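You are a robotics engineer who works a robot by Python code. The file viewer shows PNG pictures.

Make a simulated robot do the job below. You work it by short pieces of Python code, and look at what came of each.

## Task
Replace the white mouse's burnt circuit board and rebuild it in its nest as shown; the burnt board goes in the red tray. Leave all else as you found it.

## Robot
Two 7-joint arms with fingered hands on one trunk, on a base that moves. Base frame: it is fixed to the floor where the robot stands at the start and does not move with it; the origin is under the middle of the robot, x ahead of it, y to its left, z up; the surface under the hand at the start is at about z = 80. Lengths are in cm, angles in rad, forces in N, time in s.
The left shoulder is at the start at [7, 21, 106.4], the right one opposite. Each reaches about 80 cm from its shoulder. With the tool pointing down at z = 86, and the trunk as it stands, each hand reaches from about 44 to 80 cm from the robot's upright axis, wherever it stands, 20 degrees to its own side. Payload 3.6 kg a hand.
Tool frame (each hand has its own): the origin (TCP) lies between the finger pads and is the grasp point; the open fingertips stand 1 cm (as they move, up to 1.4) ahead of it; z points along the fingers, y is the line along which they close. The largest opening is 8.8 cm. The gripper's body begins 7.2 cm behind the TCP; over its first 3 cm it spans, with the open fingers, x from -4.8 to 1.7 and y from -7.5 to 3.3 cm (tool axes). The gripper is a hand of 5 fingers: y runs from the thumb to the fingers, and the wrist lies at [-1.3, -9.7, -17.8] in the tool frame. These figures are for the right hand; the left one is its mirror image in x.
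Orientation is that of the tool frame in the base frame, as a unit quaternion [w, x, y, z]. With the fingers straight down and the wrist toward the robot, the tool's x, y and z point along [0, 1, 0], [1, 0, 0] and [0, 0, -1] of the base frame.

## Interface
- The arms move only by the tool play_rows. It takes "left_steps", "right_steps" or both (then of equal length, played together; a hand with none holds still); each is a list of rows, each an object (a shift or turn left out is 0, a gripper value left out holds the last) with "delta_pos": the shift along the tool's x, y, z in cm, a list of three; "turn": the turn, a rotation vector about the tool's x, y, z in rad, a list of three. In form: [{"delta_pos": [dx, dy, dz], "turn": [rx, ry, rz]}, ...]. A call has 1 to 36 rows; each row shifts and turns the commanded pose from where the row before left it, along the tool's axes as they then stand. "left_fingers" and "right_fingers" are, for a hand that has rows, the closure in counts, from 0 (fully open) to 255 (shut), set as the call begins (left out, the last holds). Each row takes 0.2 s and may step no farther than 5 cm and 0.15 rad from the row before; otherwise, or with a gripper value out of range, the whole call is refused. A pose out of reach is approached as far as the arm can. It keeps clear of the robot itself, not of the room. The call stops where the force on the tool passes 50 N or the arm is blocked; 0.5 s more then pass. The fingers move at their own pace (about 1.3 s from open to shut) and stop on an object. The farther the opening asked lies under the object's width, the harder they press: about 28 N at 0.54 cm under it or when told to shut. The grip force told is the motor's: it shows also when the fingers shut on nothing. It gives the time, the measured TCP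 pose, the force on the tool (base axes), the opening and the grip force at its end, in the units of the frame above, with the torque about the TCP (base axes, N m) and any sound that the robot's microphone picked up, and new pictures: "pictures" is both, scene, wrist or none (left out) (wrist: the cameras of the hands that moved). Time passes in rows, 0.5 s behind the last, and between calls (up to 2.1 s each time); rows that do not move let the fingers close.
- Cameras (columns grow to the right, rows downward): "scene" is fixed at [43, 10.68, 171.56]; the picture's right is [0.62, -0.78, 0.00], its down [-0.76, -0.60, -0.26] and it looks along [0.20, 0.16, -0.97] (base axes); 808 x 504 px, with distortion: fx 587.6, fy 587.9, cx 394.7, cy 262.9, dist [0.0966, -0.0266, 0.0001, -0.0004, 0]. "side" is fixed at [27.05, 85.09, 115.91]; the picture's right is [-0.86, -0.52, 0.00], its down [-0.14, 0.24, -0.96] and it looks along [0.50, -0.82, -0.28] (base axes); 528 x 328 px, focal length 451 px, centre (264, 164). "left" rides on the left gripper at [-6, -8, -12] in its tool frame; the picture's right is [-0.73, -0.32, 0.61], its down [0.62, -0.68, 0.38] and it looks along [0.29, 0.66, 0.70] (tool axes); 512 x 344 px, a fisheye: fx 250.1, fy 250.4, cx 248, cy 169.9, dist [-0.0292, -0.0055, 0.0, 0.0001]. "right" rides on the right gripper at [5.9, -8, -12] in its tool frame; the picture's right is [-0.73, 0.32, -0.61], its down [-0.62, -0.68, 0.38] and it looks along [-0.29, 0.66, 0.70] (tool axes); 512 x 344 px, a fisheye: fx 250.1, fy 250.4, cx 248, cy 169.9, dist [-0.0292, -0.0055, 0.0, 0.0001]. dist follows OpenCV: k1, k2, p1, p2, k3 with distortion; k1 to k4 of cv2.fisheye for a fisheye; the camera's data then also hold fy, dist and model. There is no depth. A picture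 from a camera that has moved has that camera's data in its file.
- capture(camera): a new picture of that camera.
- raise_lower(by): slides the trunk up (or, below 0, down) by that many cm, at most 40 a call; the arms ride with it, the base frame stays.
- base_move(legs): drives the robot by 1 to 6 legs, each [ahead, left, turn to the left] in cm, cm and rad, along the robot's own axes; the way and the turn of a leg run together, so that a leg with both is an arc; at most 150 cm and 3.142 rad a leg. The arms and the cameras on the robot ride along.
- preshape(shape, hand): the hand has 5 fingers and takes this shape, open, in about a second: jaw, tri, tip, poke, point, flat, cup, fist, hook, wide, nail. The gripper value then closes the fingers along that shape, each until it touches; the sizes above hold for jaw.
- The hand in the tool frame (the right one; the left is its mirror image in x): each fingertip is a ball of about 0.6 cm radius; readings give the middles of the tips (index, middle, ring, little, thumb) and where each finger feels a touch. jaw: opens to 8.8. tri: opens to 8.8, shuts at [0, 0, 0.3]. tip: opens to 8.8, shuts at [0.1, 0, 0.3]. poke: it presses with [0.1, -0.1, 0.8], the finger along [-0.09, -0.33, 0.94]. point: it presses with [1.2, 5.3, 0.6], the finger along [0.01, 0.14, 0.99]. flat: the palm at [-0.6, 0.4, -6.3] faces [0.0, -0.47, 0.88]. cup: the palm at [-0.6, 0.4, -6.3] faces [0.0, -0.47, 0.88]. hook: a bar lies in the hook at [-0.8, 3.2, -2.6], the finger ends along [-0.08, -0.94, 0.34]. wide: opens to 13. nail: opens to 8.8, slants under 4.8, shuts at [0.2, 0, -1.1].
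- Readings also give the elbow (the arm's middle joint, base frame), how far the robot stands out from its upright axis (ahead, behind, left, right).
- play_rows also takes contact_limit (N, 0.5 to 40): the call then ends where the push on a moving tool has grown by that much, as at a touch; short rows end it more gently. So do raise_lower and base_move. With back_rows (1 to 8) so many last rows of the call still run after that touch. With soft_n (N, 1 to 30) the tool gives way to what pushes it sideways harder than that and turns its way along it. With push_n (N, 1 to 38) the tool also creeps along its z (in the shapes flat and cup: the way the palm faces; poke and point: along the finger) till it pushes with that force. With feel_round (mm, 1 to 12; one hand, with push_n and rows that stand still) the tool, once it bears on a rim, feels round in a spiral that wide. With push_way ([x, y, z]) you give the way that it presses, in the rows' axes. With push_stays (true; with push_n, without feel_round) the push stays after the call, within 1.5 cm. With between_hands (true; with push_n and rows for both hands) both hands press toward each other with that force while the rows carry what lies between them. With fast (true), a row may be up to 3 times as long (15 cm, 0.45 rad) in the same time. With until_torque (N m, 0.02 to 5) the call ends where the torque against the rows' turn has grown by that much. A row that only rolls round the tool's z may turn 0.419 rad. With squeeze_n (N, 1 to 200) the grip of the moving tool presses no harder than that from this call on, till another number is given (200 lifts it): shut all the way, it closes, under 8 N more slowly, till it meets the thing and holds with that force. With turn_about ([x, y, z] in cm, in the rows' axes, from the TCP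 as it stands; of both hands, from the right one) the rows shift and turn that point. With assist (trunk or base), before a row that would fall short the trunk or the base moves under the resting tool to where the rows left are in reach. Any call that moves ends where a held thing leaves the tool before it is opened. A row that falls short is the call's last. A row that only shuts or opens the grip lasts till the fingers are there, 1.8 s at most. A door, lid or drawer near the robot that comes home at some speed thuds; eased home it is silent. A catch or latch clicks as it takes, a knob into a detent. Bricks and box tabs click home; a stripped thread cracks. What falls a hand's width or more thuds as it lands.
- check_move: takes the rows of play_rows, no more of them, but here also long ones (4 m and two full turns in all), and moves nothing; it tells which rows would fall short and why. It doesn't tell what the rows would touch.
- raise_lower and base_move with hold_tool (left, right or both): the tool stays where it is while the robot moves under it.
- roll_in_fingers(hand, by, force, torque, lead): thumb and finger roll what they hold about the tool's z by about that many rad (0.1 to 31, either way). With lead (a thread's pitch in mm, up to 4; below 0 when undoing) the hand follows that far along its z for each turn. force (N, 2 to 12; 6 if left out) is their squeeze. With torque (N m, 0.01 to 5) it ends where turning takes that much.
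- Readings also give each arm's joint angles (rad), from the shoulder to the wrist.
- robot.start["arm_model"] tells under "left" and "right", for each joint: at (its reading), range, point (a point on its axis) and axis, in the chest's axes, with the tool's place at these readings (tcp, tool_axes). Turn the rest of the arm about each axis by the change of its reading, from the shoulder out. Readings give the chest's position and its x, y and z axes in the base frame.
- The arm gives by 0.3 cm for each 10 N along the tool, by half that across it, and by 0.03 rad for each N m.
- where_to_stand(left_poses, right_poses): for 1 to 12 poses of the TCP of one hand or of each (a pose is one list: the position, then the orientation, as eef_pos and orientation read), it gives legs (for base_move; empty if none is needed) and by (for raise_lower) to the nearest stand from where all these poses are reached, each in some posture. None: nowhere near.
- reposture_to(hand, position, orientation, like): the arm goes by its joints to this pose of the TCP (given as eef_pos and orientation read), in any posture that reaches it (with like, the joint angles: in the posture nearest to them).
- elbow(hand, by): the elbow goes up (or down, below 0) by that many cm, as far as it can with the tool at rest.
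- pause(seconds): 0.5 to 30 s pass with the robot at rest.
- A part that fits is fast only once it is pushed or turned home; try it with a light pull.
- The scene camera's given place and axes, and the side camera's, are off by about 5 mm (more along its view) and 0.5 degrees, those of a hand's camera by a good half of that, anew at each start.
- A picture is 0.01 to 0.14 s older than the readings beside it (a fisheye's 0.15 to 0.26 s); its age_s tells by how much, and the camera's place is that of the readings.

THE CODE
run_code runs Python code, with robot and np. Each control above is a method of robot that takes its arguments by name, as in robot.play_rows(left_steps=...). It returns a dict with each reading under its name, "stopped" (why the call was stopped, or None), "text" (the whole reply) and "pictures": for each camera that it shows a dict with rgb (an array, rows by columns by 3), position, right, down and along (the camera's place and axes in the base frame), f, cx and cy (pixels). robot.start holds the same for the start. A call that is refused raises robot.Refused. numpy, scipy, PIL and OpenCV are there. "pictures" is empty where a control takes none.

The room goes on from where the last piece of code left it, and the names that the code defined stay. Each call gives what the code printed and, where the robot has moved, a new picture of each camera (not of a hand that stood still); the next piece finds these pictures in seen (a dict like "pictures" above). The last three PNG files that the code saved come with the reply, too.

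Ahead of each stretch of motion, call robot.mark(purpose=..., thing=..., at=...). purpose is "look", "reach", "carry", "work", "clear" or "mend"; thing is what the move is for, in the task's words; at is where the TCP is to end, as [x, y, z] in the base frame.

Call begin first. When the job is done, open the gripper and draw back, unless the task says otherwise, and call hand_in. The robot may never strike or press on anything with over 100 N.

Request:
begin()

```text
The code runs in /workdir/runs/start0.
t: 0.0
left_eef_pos: [37.89, 39.22, 97.31]
left_orientation: [0.001, 0.707, 0.707, -0.001]
left_contact_force: [0.1, -0.4, 0.1]
left_wrist_torque: [-0.02, 0.02, 0.0]
left_finger_gap: 8.81
left_gripper_force: 0.1
left_shape: jaw
left_fingertips: [[-0.51, 4.96, 0.15], [0.91, 5.02, 0.29], [2.28, 4.91, 0.03], [3.6, 4.82, -1.56], [-0.02, -4.98, 0.04]]
left_joint angles: [-0.929, 1.326, 1.363, 2.299, 1.431, -1.412, 0.492]
left_elbow: [3.52, 51.46, 102.96]
right_eef_pos: [56.06, -8.8, 96.29]
right_orientation: [0.001, 0.707, 0.707, 0.0]
right_contact_force: [-0.1, 0.5, -1.2]
right_wrist_torque: [0.0, -0.01, -0.01]
right_finger_gap: 8.76
right_gripper_force: 0.0
right_shape: jaw
right_fingertips: [[0.55, 4.89, 0.17], [-0.87, 4.91, 0.28], [-2.23, 4.97, 0.0], [-3.57, 4.78, -1.57], [-0.04, -5.05, 0.09]]
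right_joint angles: [1.77, 0.609, -1.574, 1.813, -1.993, 1.412, -1.904]
right_elbow: [33.36, -36.25, 111.79]
trunk travel left (down, up): [-60.0, 34.0]
robot x, y, heading: [-0.26, 0.09, -0.004]
stands out: [62.5, 26.7, 58.1, 42.1]
chest position: [0.17, 0.21, 106.42]
chest axes: [[1.0, 0.0, -0.0021], [0.0, 1.0, -0.001], [0.0021, 0.001, 1.0]]
at 0 s; pictures: scene, right, left, side
```

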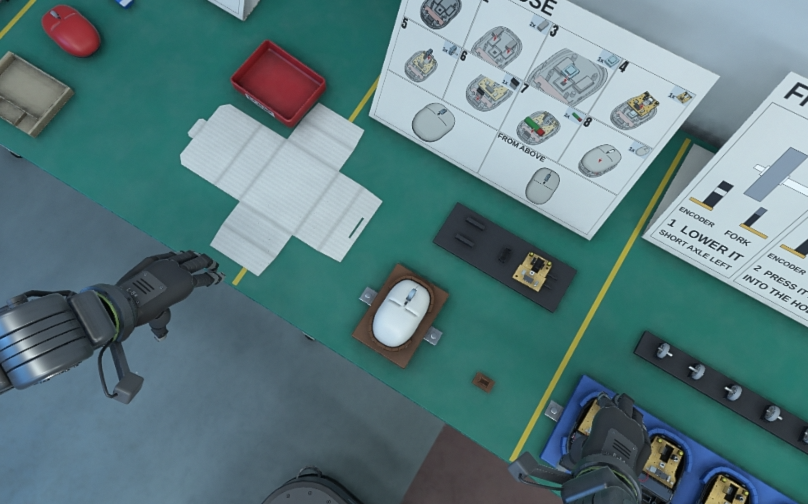

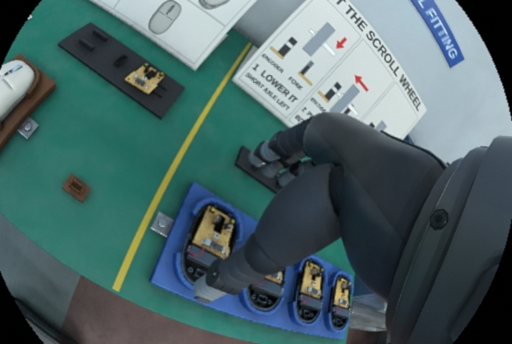

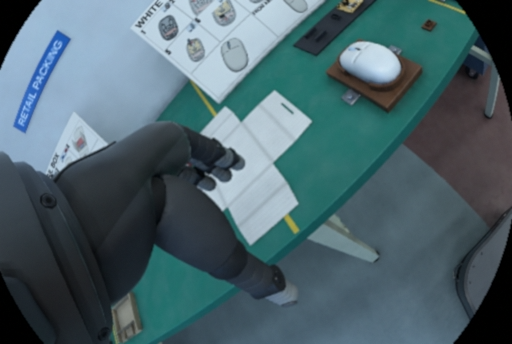

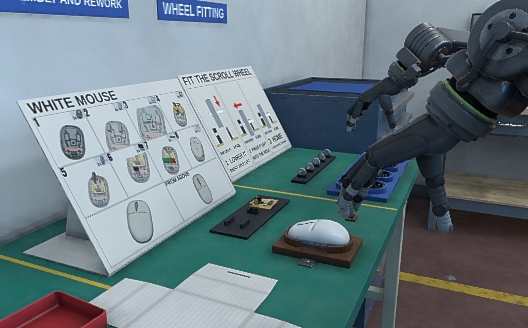

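```python
from PIL import Image
import cv2, json
S=robot.start
print(S.keys())
for k,v in S['pictures'].items():
    print(k,{a:(b if a!='rgb' else b.shape) for a,b in v.items()})
def crop(img,box,sc,name):
    im=Image.fromarray(img).crop(box); im=im.resize((int(im.width*sc),int(im.height*sc)),Image.LANCZOS); im.save(name); return im
sc=S['pictures']['scene']['rgb']
crop(sc,(360,0,730,250),4,'a.png')
crop(sc,(340,190,600,410),5,'b.png')
crop(S['pictures']['side']['rgb'],(10,70,250,290),5,'c.png')
print(S['arm_model'])
```

```text
dict_keys(['stopped', 'text', 't', 'left_eef_pos', 'left_orientation', 'left_contact_force', 'left_wrist_torque', 'left_finger_gap', 'left_gripper_force', 'left_shape', 'left_fingertips', 'left_joint angles', 'left_elbow', 'right_eef_pos', 'right_orientation', 'right_contact_force', 'right_wrist_torque', 'right_finger_gap', 'right_gripper_force', 'right_shape', 'right_fingertips', 'right_joint angles', 'right_elbow', 'trunk travel left (down, up)', 'robot x, y, heading', 'stands out', 'chest position', 'chest axes', 'pictures', 'arm_model'])
scene {'position': array([ 43.  ,  10.68, 171.56]), 'right': array([ 0.6211, -0.7837,  0.    ]), 'down': array([-0.7578, -0.6006, -0.2551]), 'along': array([ 0.1999,  0.1585, -0.9669]), 'f': 587.6, 'cx': 394.7, 'cy': 262.9, 'fy': 587.9, 'dist': array([ 0.0966, -0.0266,  0.0001, -0.0004,  0.    ]), 'model': 'radial', 'age_s': 0.088, 'rgb': (504, 808, 3)}
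right {'position': array([ 48.33,  -2.65, 108.4 ]), 'right': array([ 0.3229, -0.7257,  0.6074]), 'down': array([-0.6814, -0.6237, -0.383 ]), 'along': array([ 0.6569, -0.2903, -0.696 ]), 'f': 250.1, 'cx': 248.0, 'cy': 169.9, 'fy': 250.4, 'dist': array([-0.0292, -0.0055,  0.    ,  0.0001]), 'model': 'fisheye', 'age_s': 0.164, 'rgb': (344, 512, 3)}
left {'position': array([ 29.9 ,  33.37, 109.3 ]), 'right': array([-0.3241, -0.7267, -0.6056]), 'down': array([-0.6808,  0.6237, -0.3841]), 'along': array([ 0.6569,  0.2878, -0.6969]), 'f': 250.1, 'cx': 248.0, 'cy': 169.9, 'fy': 250.4, 'dist': array([-0.0292, -0.0055,  0.    ,  0.0001]), 'model': 'fisheye', 'age_s': 0.177, 'rgb': (344, 512, 3)}
side {'position': array([ 27.05,  85.09, 115.91]), 'right': array([-0.8557, -0.5174,  0.    ]), 'down': array([-0.1425,  0.2356, -0.9613]), 'along': array([ 0.4974, -0.8226, -0.2754]), 'f': 450.6, 'cx': 264.0, 'cy': 164.0, 'age_s': 0.09, 'rgb': (328, 528, 3)}
{'left': {'at': [-0.92817, 1.32575, 1.36363, 2.2979, 1.43065, -1.41232, 0.49253], 'range': [[-1.15192, 2.96706], [-0.40143, 2.56563], [-2.56563, 2.56563], [0.03491, 2.51327], [-2.86234, 2.86234], [-1.41372, 1.41372], [-3.00197, 3.00197]], 'point': [[6.77, 14.13, 0.04], [6.77, 20.92, 0.05], [4.99, 29.85, -1.28], [3.39, 51.38, -3.21], [12.02, 49.58, 0.99], [27.63, 40.32, 8.91], [30.96, 40.32, 4.53]], 'axis': [[0.0, -1.0, -0.001], [0.601, 0.0008, -0.7993], [0.1939, -0.9703, 0.1448], [0.4287, -0.049, -0.9021], [-0.7881, 0.4679, -0.3999], [-0.3775, -0.8806, -0.2864], [-0.6044, 0.0, 0.7967]], 'slides': [False, False, False, False, False, False, False], 'tcp': [37.38, 39.06, -8.84], 'tool_axes': [[0.0008, 1.0, 0.0006], [1.0, -0.0008, 0.0033], [0.0033, 0.0006, -1.0]]}, 'right': {'at': [1.77029, 0.60912, -1.57359, 1.8127, -1.99299, 1.41197, -1.90381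], 'range': [[-1.15192, 2.96706], [-0.40143, 2.56563], [-2.56563, 2.56563], [0.03491, 2.51327], [-2.86234, 2.86234], [-1.41372, 1.41372], [-3.00197, 3.00197]], 'point': [[6.77, -14.35, 0.01], [6.77, -21.14, 0.01], [14.17, -26.41, 1.51], [33.05, -36.31, 5.36], [39.0, -28.66, 6.55], [45.98, -10.18, 7.94], [49.3, -10.17, 3.56]], 'axis': [[0.0, -1.0, -0.001], [0.2003, 0.001, -0.9797], [0.8035, -0.5724, 0.1637], [-0.1987, 0.0013, 0.9801], [0.3524, 0.9332, 0.0702], [-0.7528, 0.3272, -0.5712], [0.6047, 0.0011, -0.7964]], 'slides': [False, False, False, False, False, False, False], 'tcp': [55.73, -8.9, -9.8], 'tool_axes': [[-0.0004, 1.0, 0.001], [1.0, 0.0004, 0.0037], [0.0037, 0.001, -1.0]]}}
at 0 s; pictures: a.png, b.png, c.png
```

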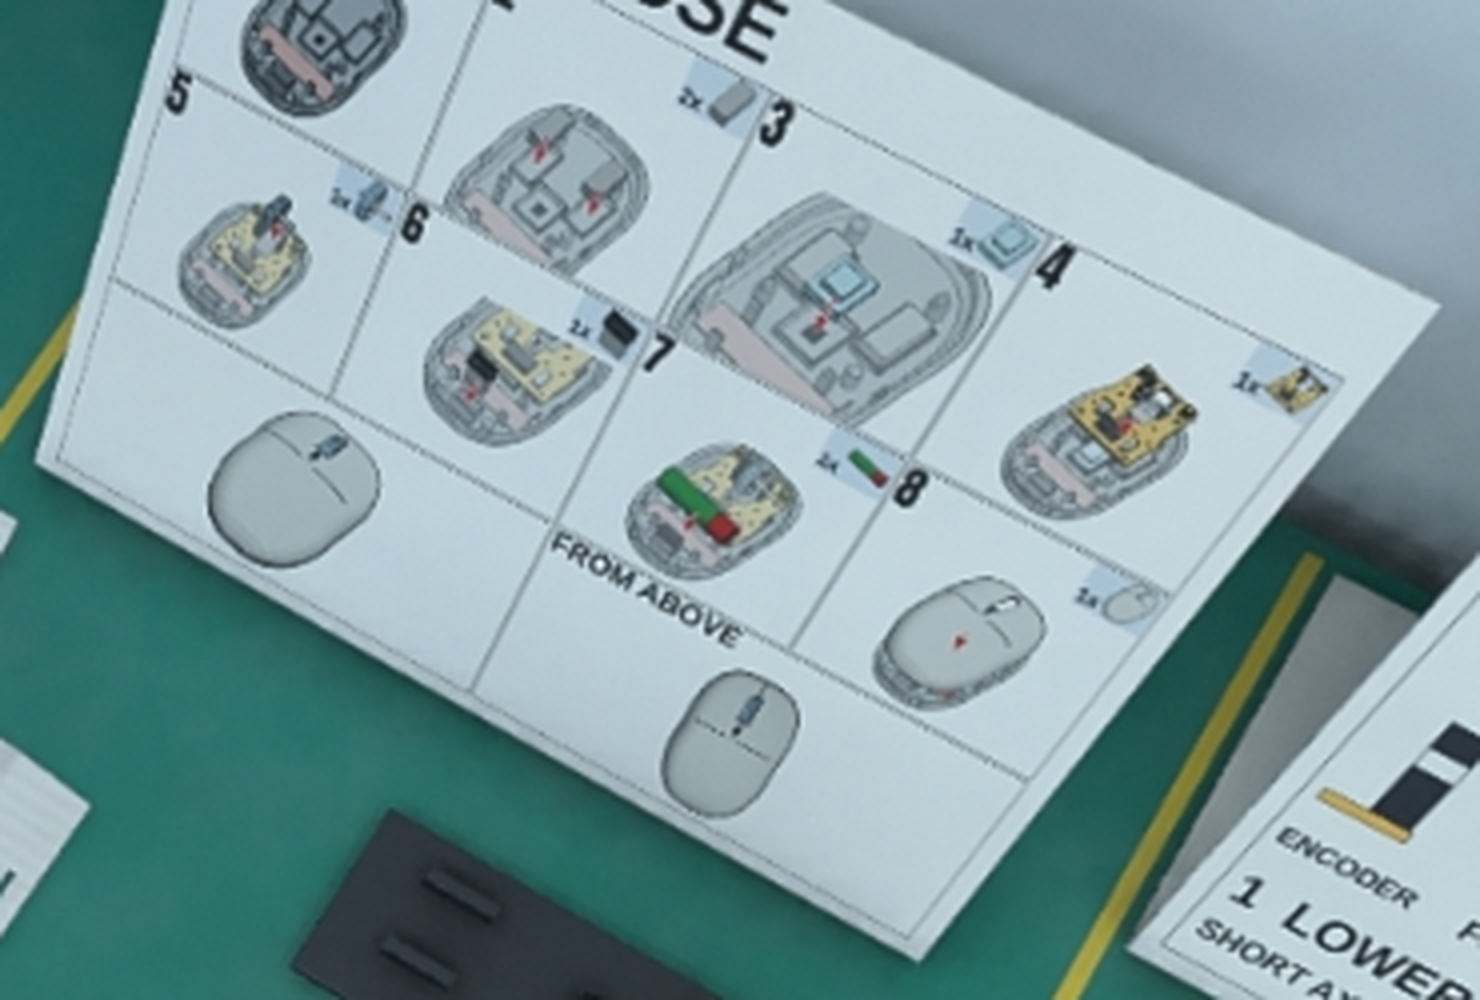

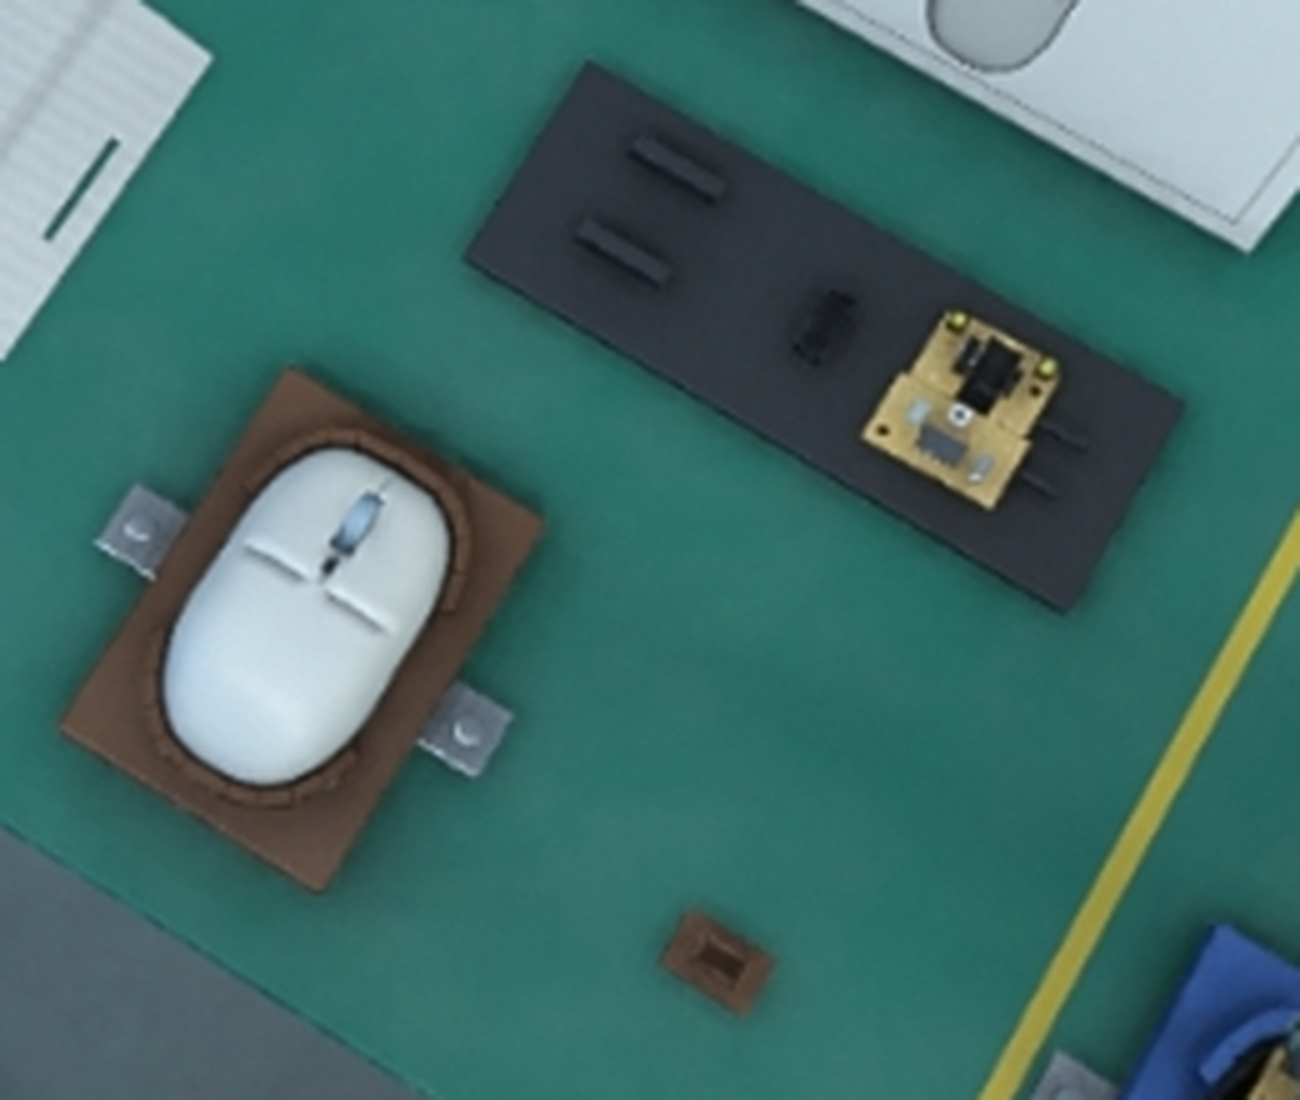

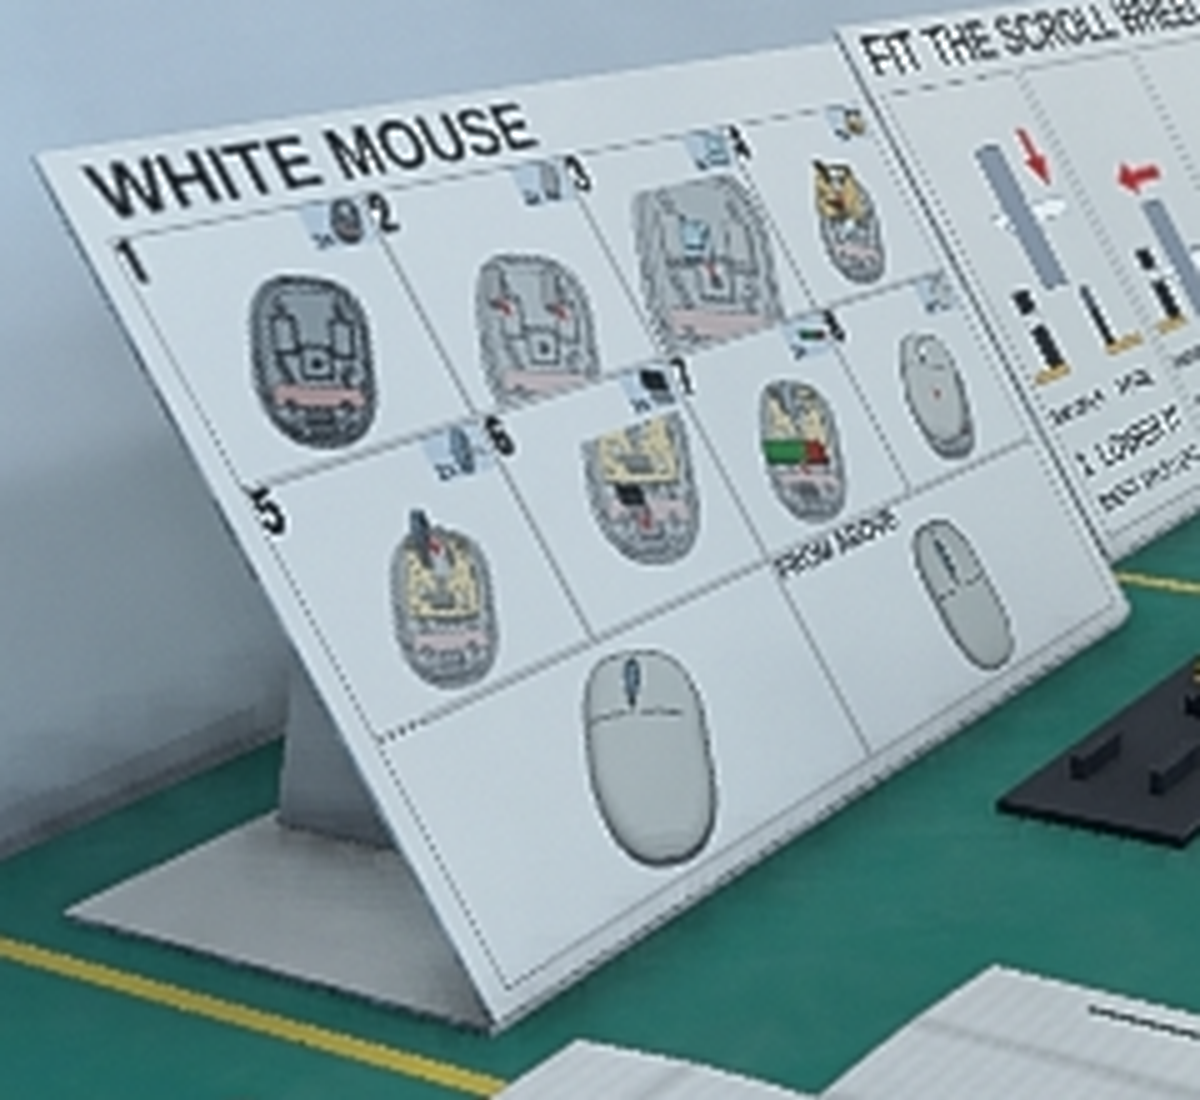

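```python
from scipy.spatial.transform import Rotation as Rot
def proj(cam,P):
    P=np.atleast_2d(np.array(P,float)); d=P-cam['position']
    X=d@cam['right'];Y=d@cam['down'];Z=d@cam['along']
    fx=cam['f'];fy=cam.get('fy',fx); m=cam.get('model')
    if m=='fisheye':
        r=np.hypot(X,Y); th=np.arctan2(r,Z); k=cam['dist']
        td=th*(1+k[0]*th**2+k[1]*th**4+k[2]*th**6+k[3]*th**8)
        s=td/np.maximum(r,1e-9); x=X*s;y=Y*s
    else:
        x=X/Z;y=Y/Z
        if m=='radial':
            k1,k2,p1,p2,k3=cam['dist']; r2=x*x+y*y; f=1+k1*r2+k2*r2**2+k3*r2**3
            x,y=x*f+2*p1*x*y+p2*(r2+2*x*x), y*f+p1*(r2+2*y*y)+2*p2*x*y
    return np.stack([fx*x+cam['cx'],fy*y+cam['cy']],-1)
def ray(cam,u,v):
    fx=cam['f'];fy=cam.get('fy',fx); m=cam.get('model')
    x=(u-cam['cx'])/fx;y=(v-cam['cy'])/fy
    if m=='fisheye':
        td=np.hypot(x,y); k=cam['dist']; th=td
        for _ in range(30): th=td/(1+k[0]*th**2+k[1]*th**4+k[2]*th**6+k[3]*th**8)
        s=np.sin(th)/max(td,1e-9); d=np.array([x*s,y*s,np.cos(th)])
    else:
        if m=='radial':
            k1,k2,p1,p2,k3=cam['dist']; x0,y0=x,y
            for _ in range(30):
                r2=x*x+y*y; f=1+k1*r2+k2*r2**2+k3*r2**3
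                x,y=(x0-2*p1*x*y-p2*(r2+2*x*x))/f,(y0-p1*(r2+2*y*y)-2*p2*x*y)/f
        d=np.array([x,y,1.])
    D=d[0]*cam['right']+d[1]*cam['down']+d[2]*cam['along']
    return D/np.linalg.norm(D)
def onz(cam,u,v,z):
    D=ray(cam,u,v); t=(z-cam['position'][2])/D[2]; return cam['position']+t*D
def tri(obs):
    A=np.zeros((3,3));b=np.zeros(3)
    for cam,u,v in obs:
        D=ray(cam,u,v); M=np.eye(3)-np.outer(D,D); A+=M; b+=M@cam['position']
    P=np.linalg.solve(A,b)
    return P,[np.round(proj(c,P)[0]-[u,v],1) for c,u,v in obs]
def plane_view(cam,O,ex,ey,w,h,ppc,interp=cv2.INTER_CUBIC):
    # image right = ex, image down = ey ; O at center
    W=int(w*ppc);H=int(h*ppc)
    a,b=np.meshgrid((np.arange(W)-W/2+.5)/ppc,(np.arange(H)-H/2+.5)/ppc)
    P=np.array(O)+a[...,None]*np.array(ex)+b[...,None]*np.array(ey)
    uv=proj(cam,P.reshape(-1,3)).reshape(H,W,2).astype(np.float32)
    return cv2.remap(cam['rgb'],uv[...,0],uv[...,1],interp)
def topview(cam,cx,cy,z,w,h,ppc,name=None,grid=1,gamma=1.0):
    # up = +x, right = -y
    im=plane_view(cam,[cx,cy,z],[0,-1,0],[-1,0,0],w,h,ppc)
    if gamma!=1: im=(255*(im/255.)**gamma).astype(np.uint8)
    im=np.ascontiguousarray(im); H,W=im.shape[:2]
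    if grid:
        for y in np.arange(np.ceil((cy-w/2)/grid)*grid,cy+w/2,grid):
            u=int(round(W/2-(y-cy)*ppc)); cv2.line(im,(u,0),(u,10),(255,255,0),1); cv2.putText(im,'%g'%y,(u-8,22),0,0.4,(255,255,0),1)
        for x in np.arange(np.ceil((cx-h/2)/grid)*grid,cx+h/2,grid):
            v=int(round(H/2-(x-cx)*ppc)); cv2.line(im,(0,v),(10,v),(255,255,0),1); cv2.putText(im,'%g'%x,(12,v+4),0,0.4,(255,255,0),1)
            for y in np.arange(np.ceil((cy-w/2)/grid)*grid,cy+w/2,grid):
                cv2.circle(im,(int(round(W/2-(y-cy)*ppc)),v),1,(255,0,255),-1)
    if name: Image.fromarray(im).save(name)
    return im
P0=S['pictures']
topview(P0['scene'],65,25,80,100,60,14,'a.png',grid=5)
topview(P0['scene'],62,16,80,36,34,36,'b.png',grid=2,gamma=0.7)
crop(P0['side']['rgb'],(190,170,390,290),7,'c.png')
```

```text
at 0 s; pictures: a.png, b.png, c.png
```

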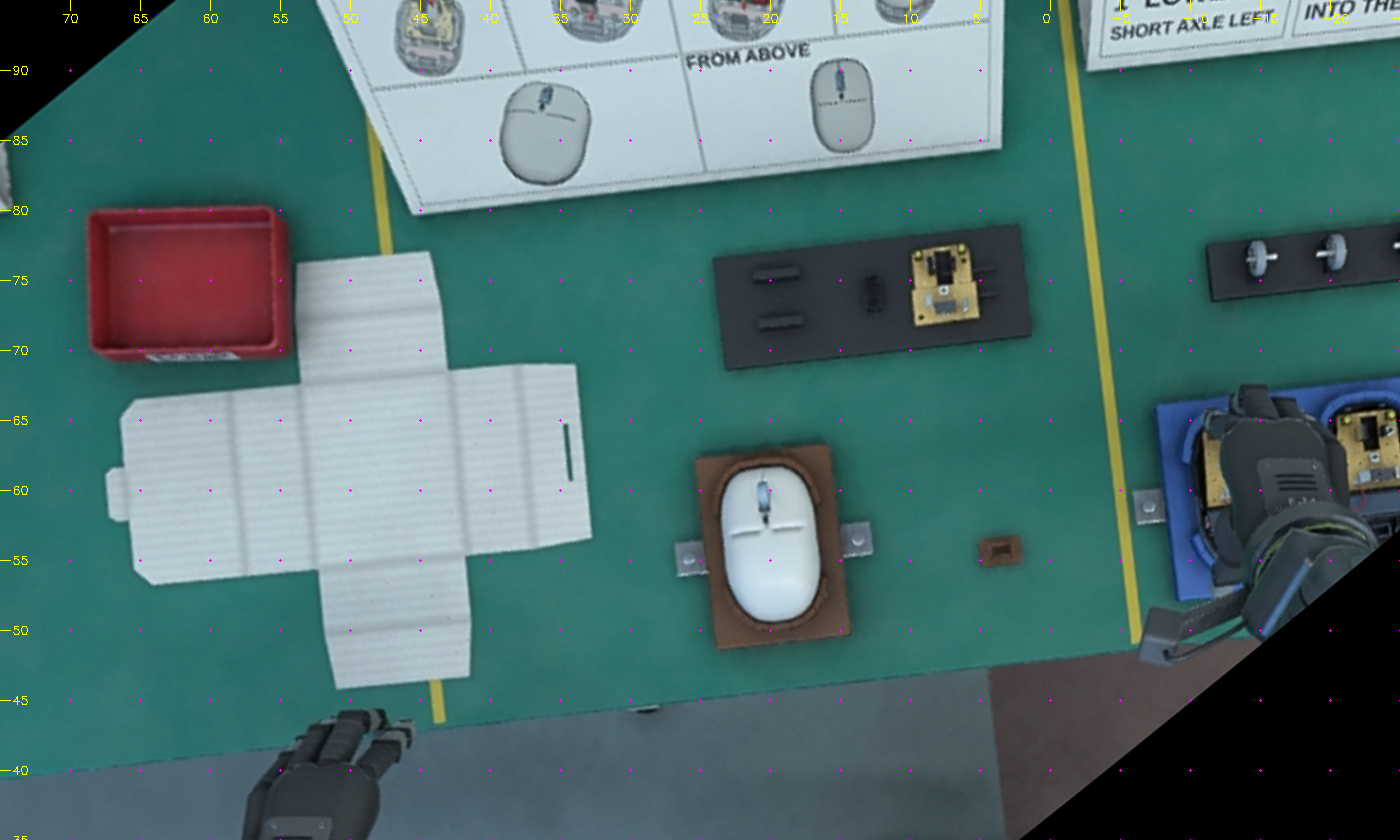

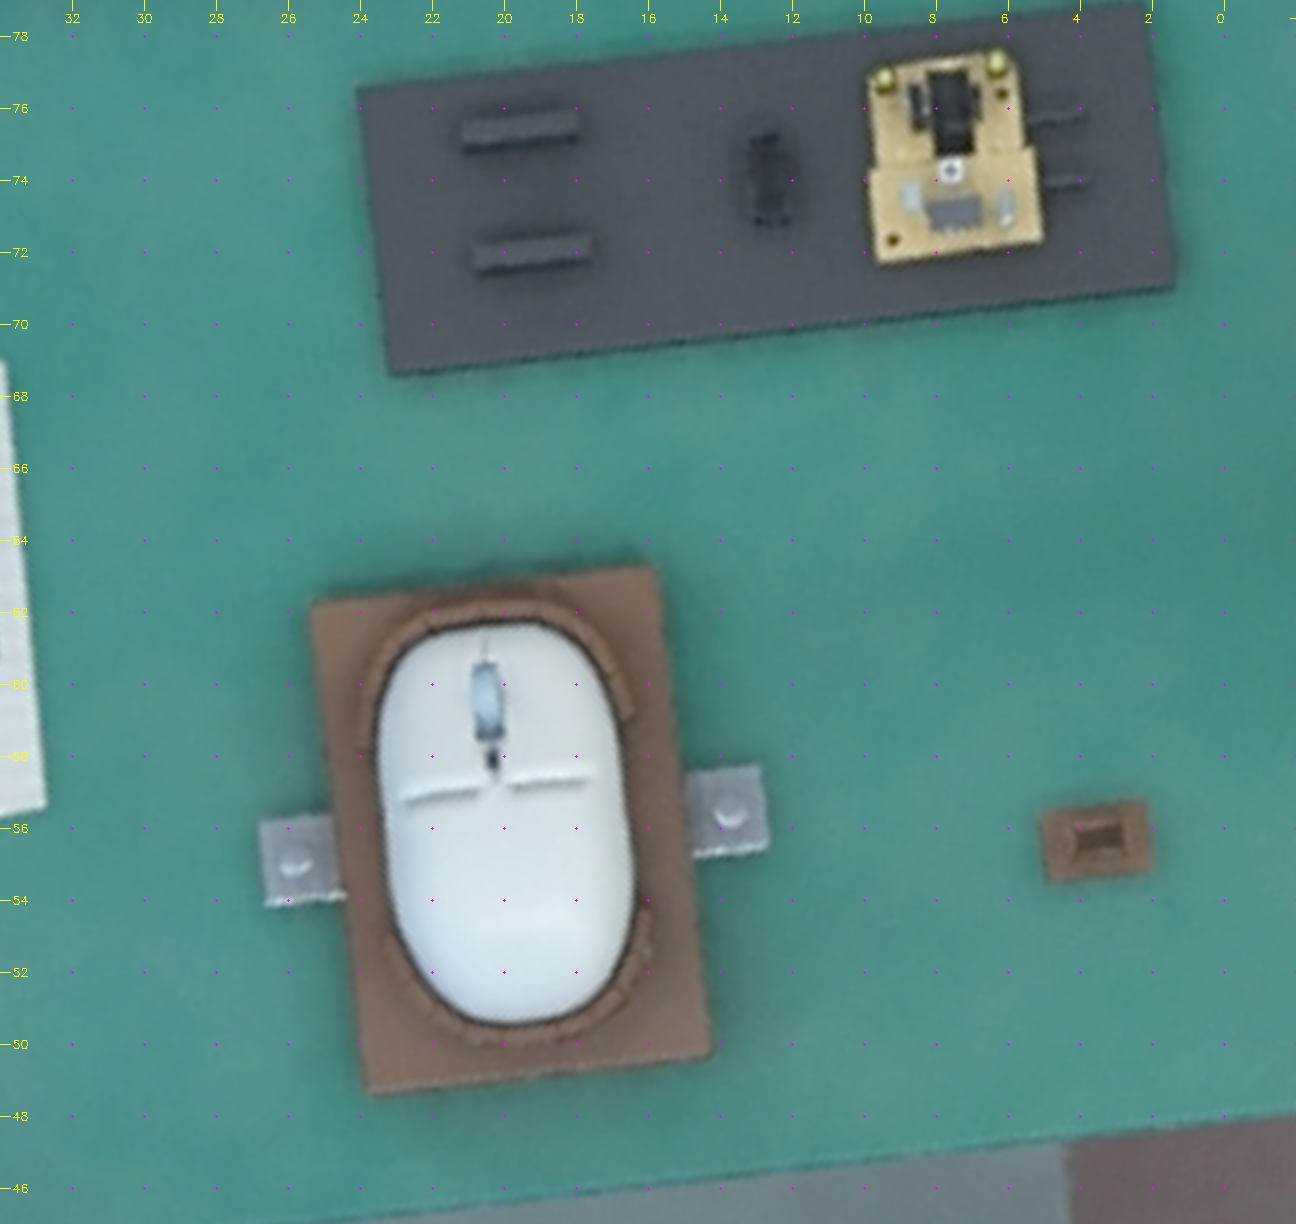

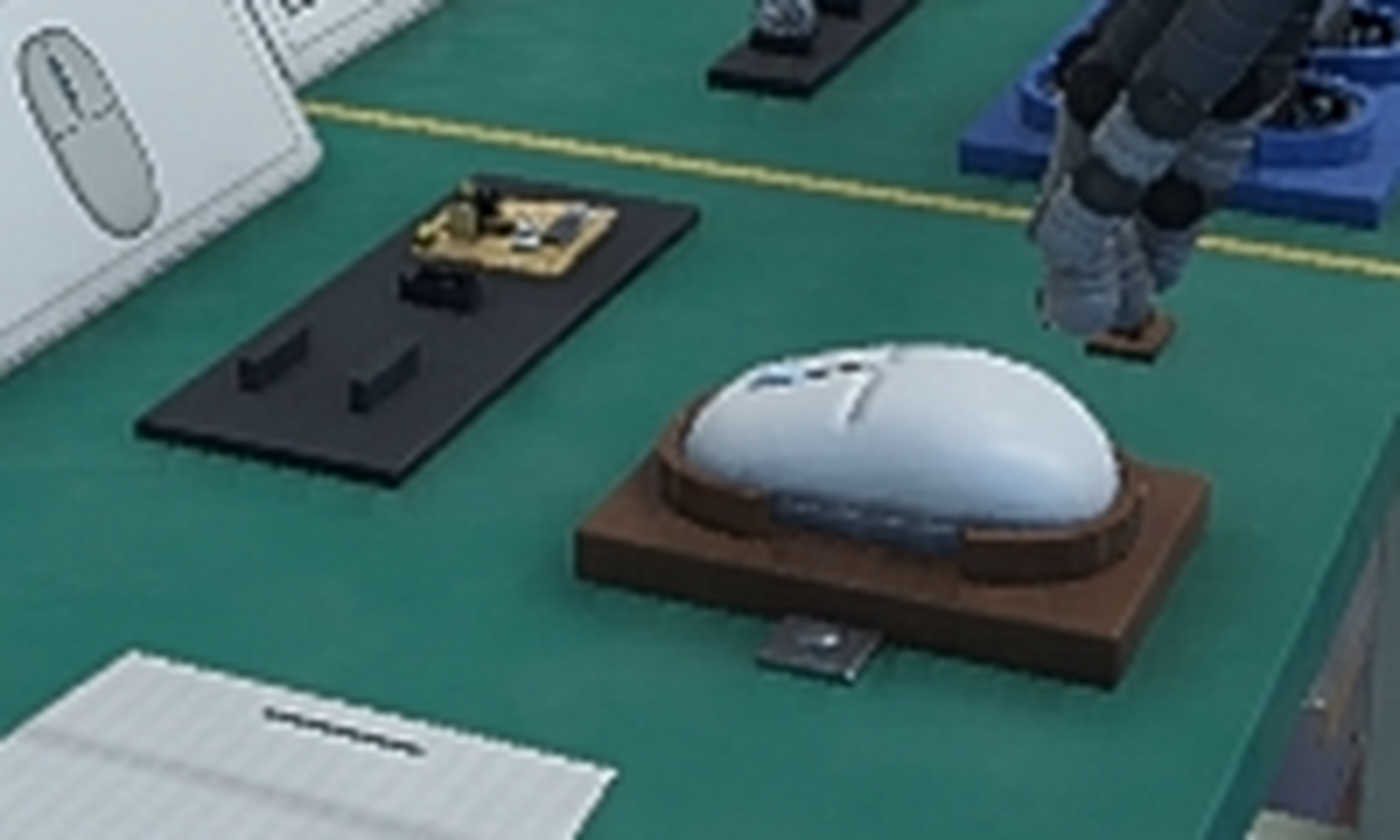

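```python
crop(P0['right']['rgb'],(0,0,260,230),5,'a.png')
crop(P0['right']['rgb'],(140,0,440,344),4,'b.png')
crop(P0['left']['rgb'],(120,0,480,140),4,'c.png')
```

```text
at 0 s; pictures: a.png, b.png, c.png
```

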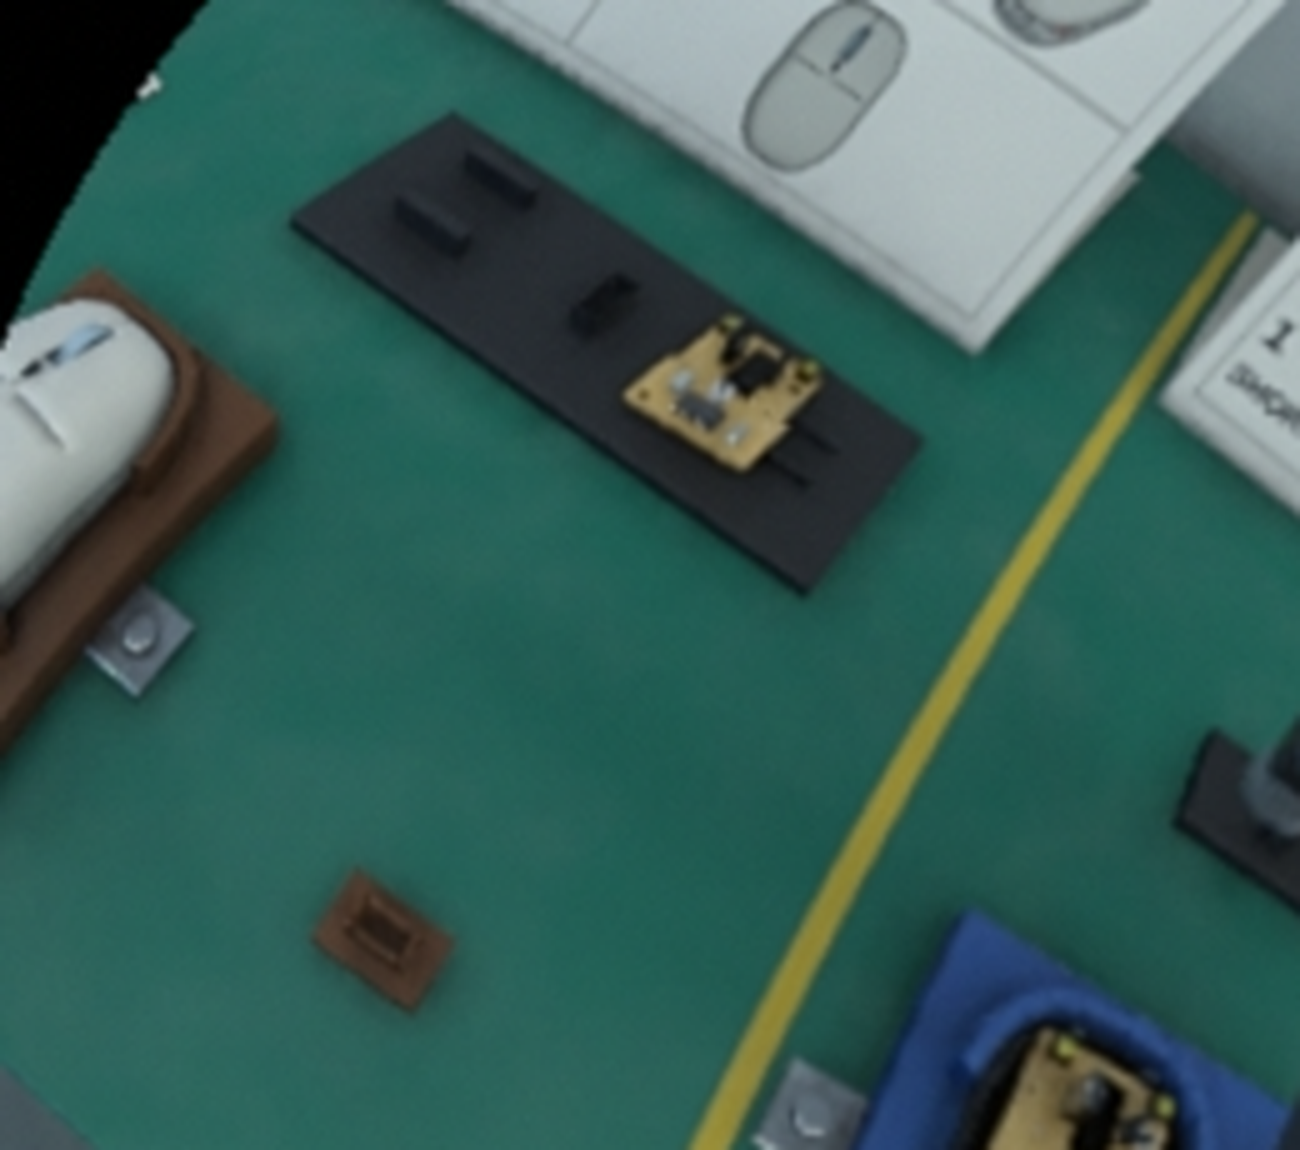

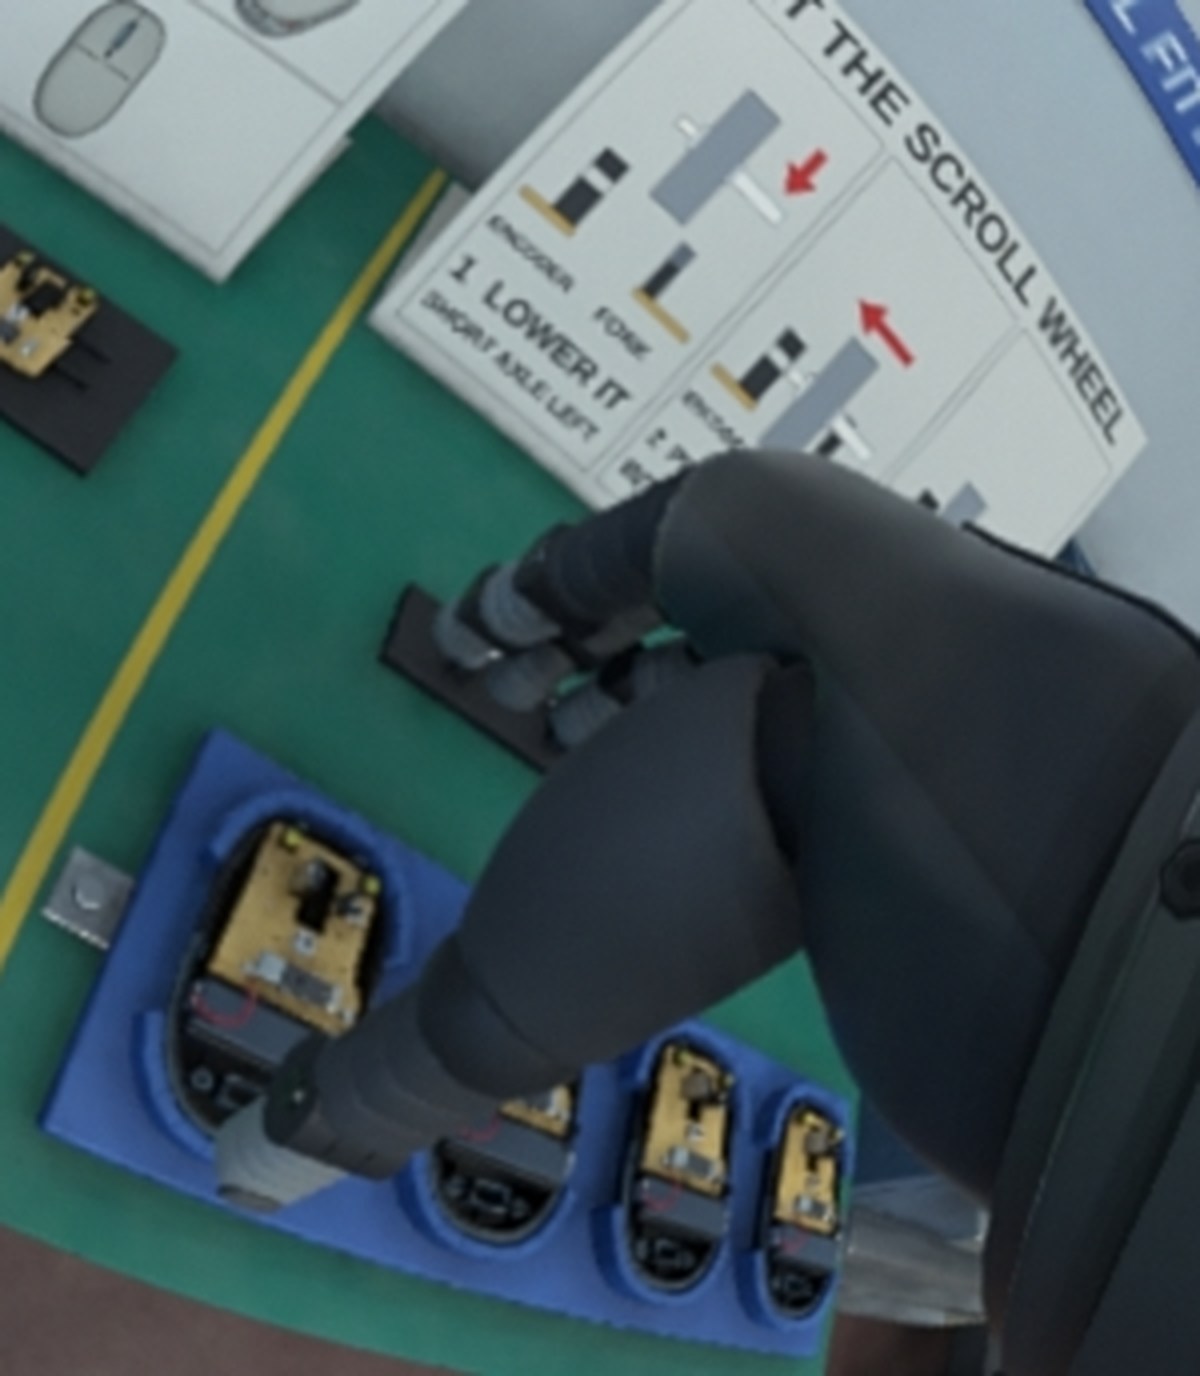

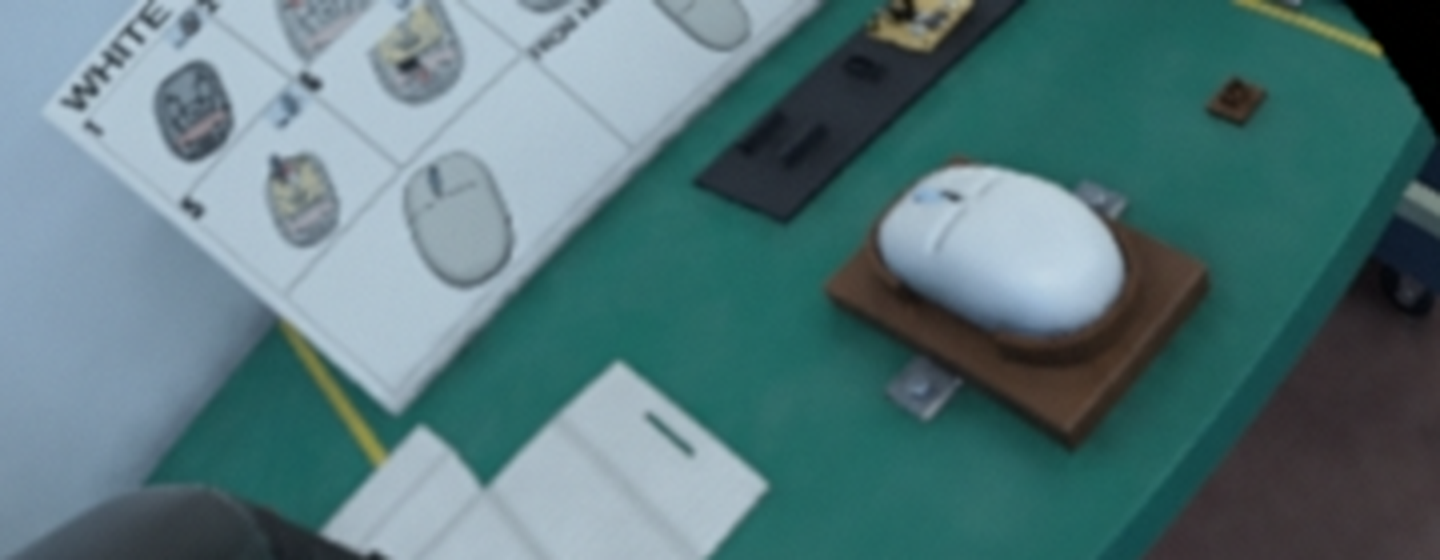

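```python
r=robot.capture(camera='scene'); print(r.keys()); print(r['text'])
ims=[robot.capture(camera='scene')['pictures']['scene']['rgb'].astype(float) for i in range(8)]
print(np.std(ims,0).mean())
avg=np.mean(ims,0).astype(np.uint8)
src=np.float32([[371,115],[589,240],[719,77],[400,-70]])
c=dict(P0['scene']);c['rgb']=avg
# board plane from its corners
A=onz(c,370,115,80.3);B=onz(c,589,240,80.3); print(A,B)
Ctop,e=tri([(c,719.5,76.5),(P0['side'],10+835/5,70+28/5)]); print(Ctop,e)
ex=(B-A)/np.linalg.norm(B-A); up=Ctop-B; up-=ex*(up@ex); Hh=np.linalg.norm(up); up/=Hh; print(Hh,np.linalg.norm(B-A))
im=plane_view(c,(A+B)/2+up*Hh*0.58,ex,-up,44,22,36); Image.fromarray(im).save('a.png')
crop(avg,(560,330,808,504),6,'b.png')
crop(avg,(620,60,808,330),4,'c.png')
```

```text
dict_keys(['stopped', 'text', 'taken', 'pictures'])
taken
0.6906439147356049
[79.7279452  45.17969141 80.3       ] [84.24313858  3.53210151 80.3       ]
[ 98.79751538   5.12283583 106.85307715] [array([ 0.1, -0.6]), array([0.2, 0.2])]
30.322039228586625 41.8916306232653
at 0 s; pictures: a.png, b.png, c.png
```

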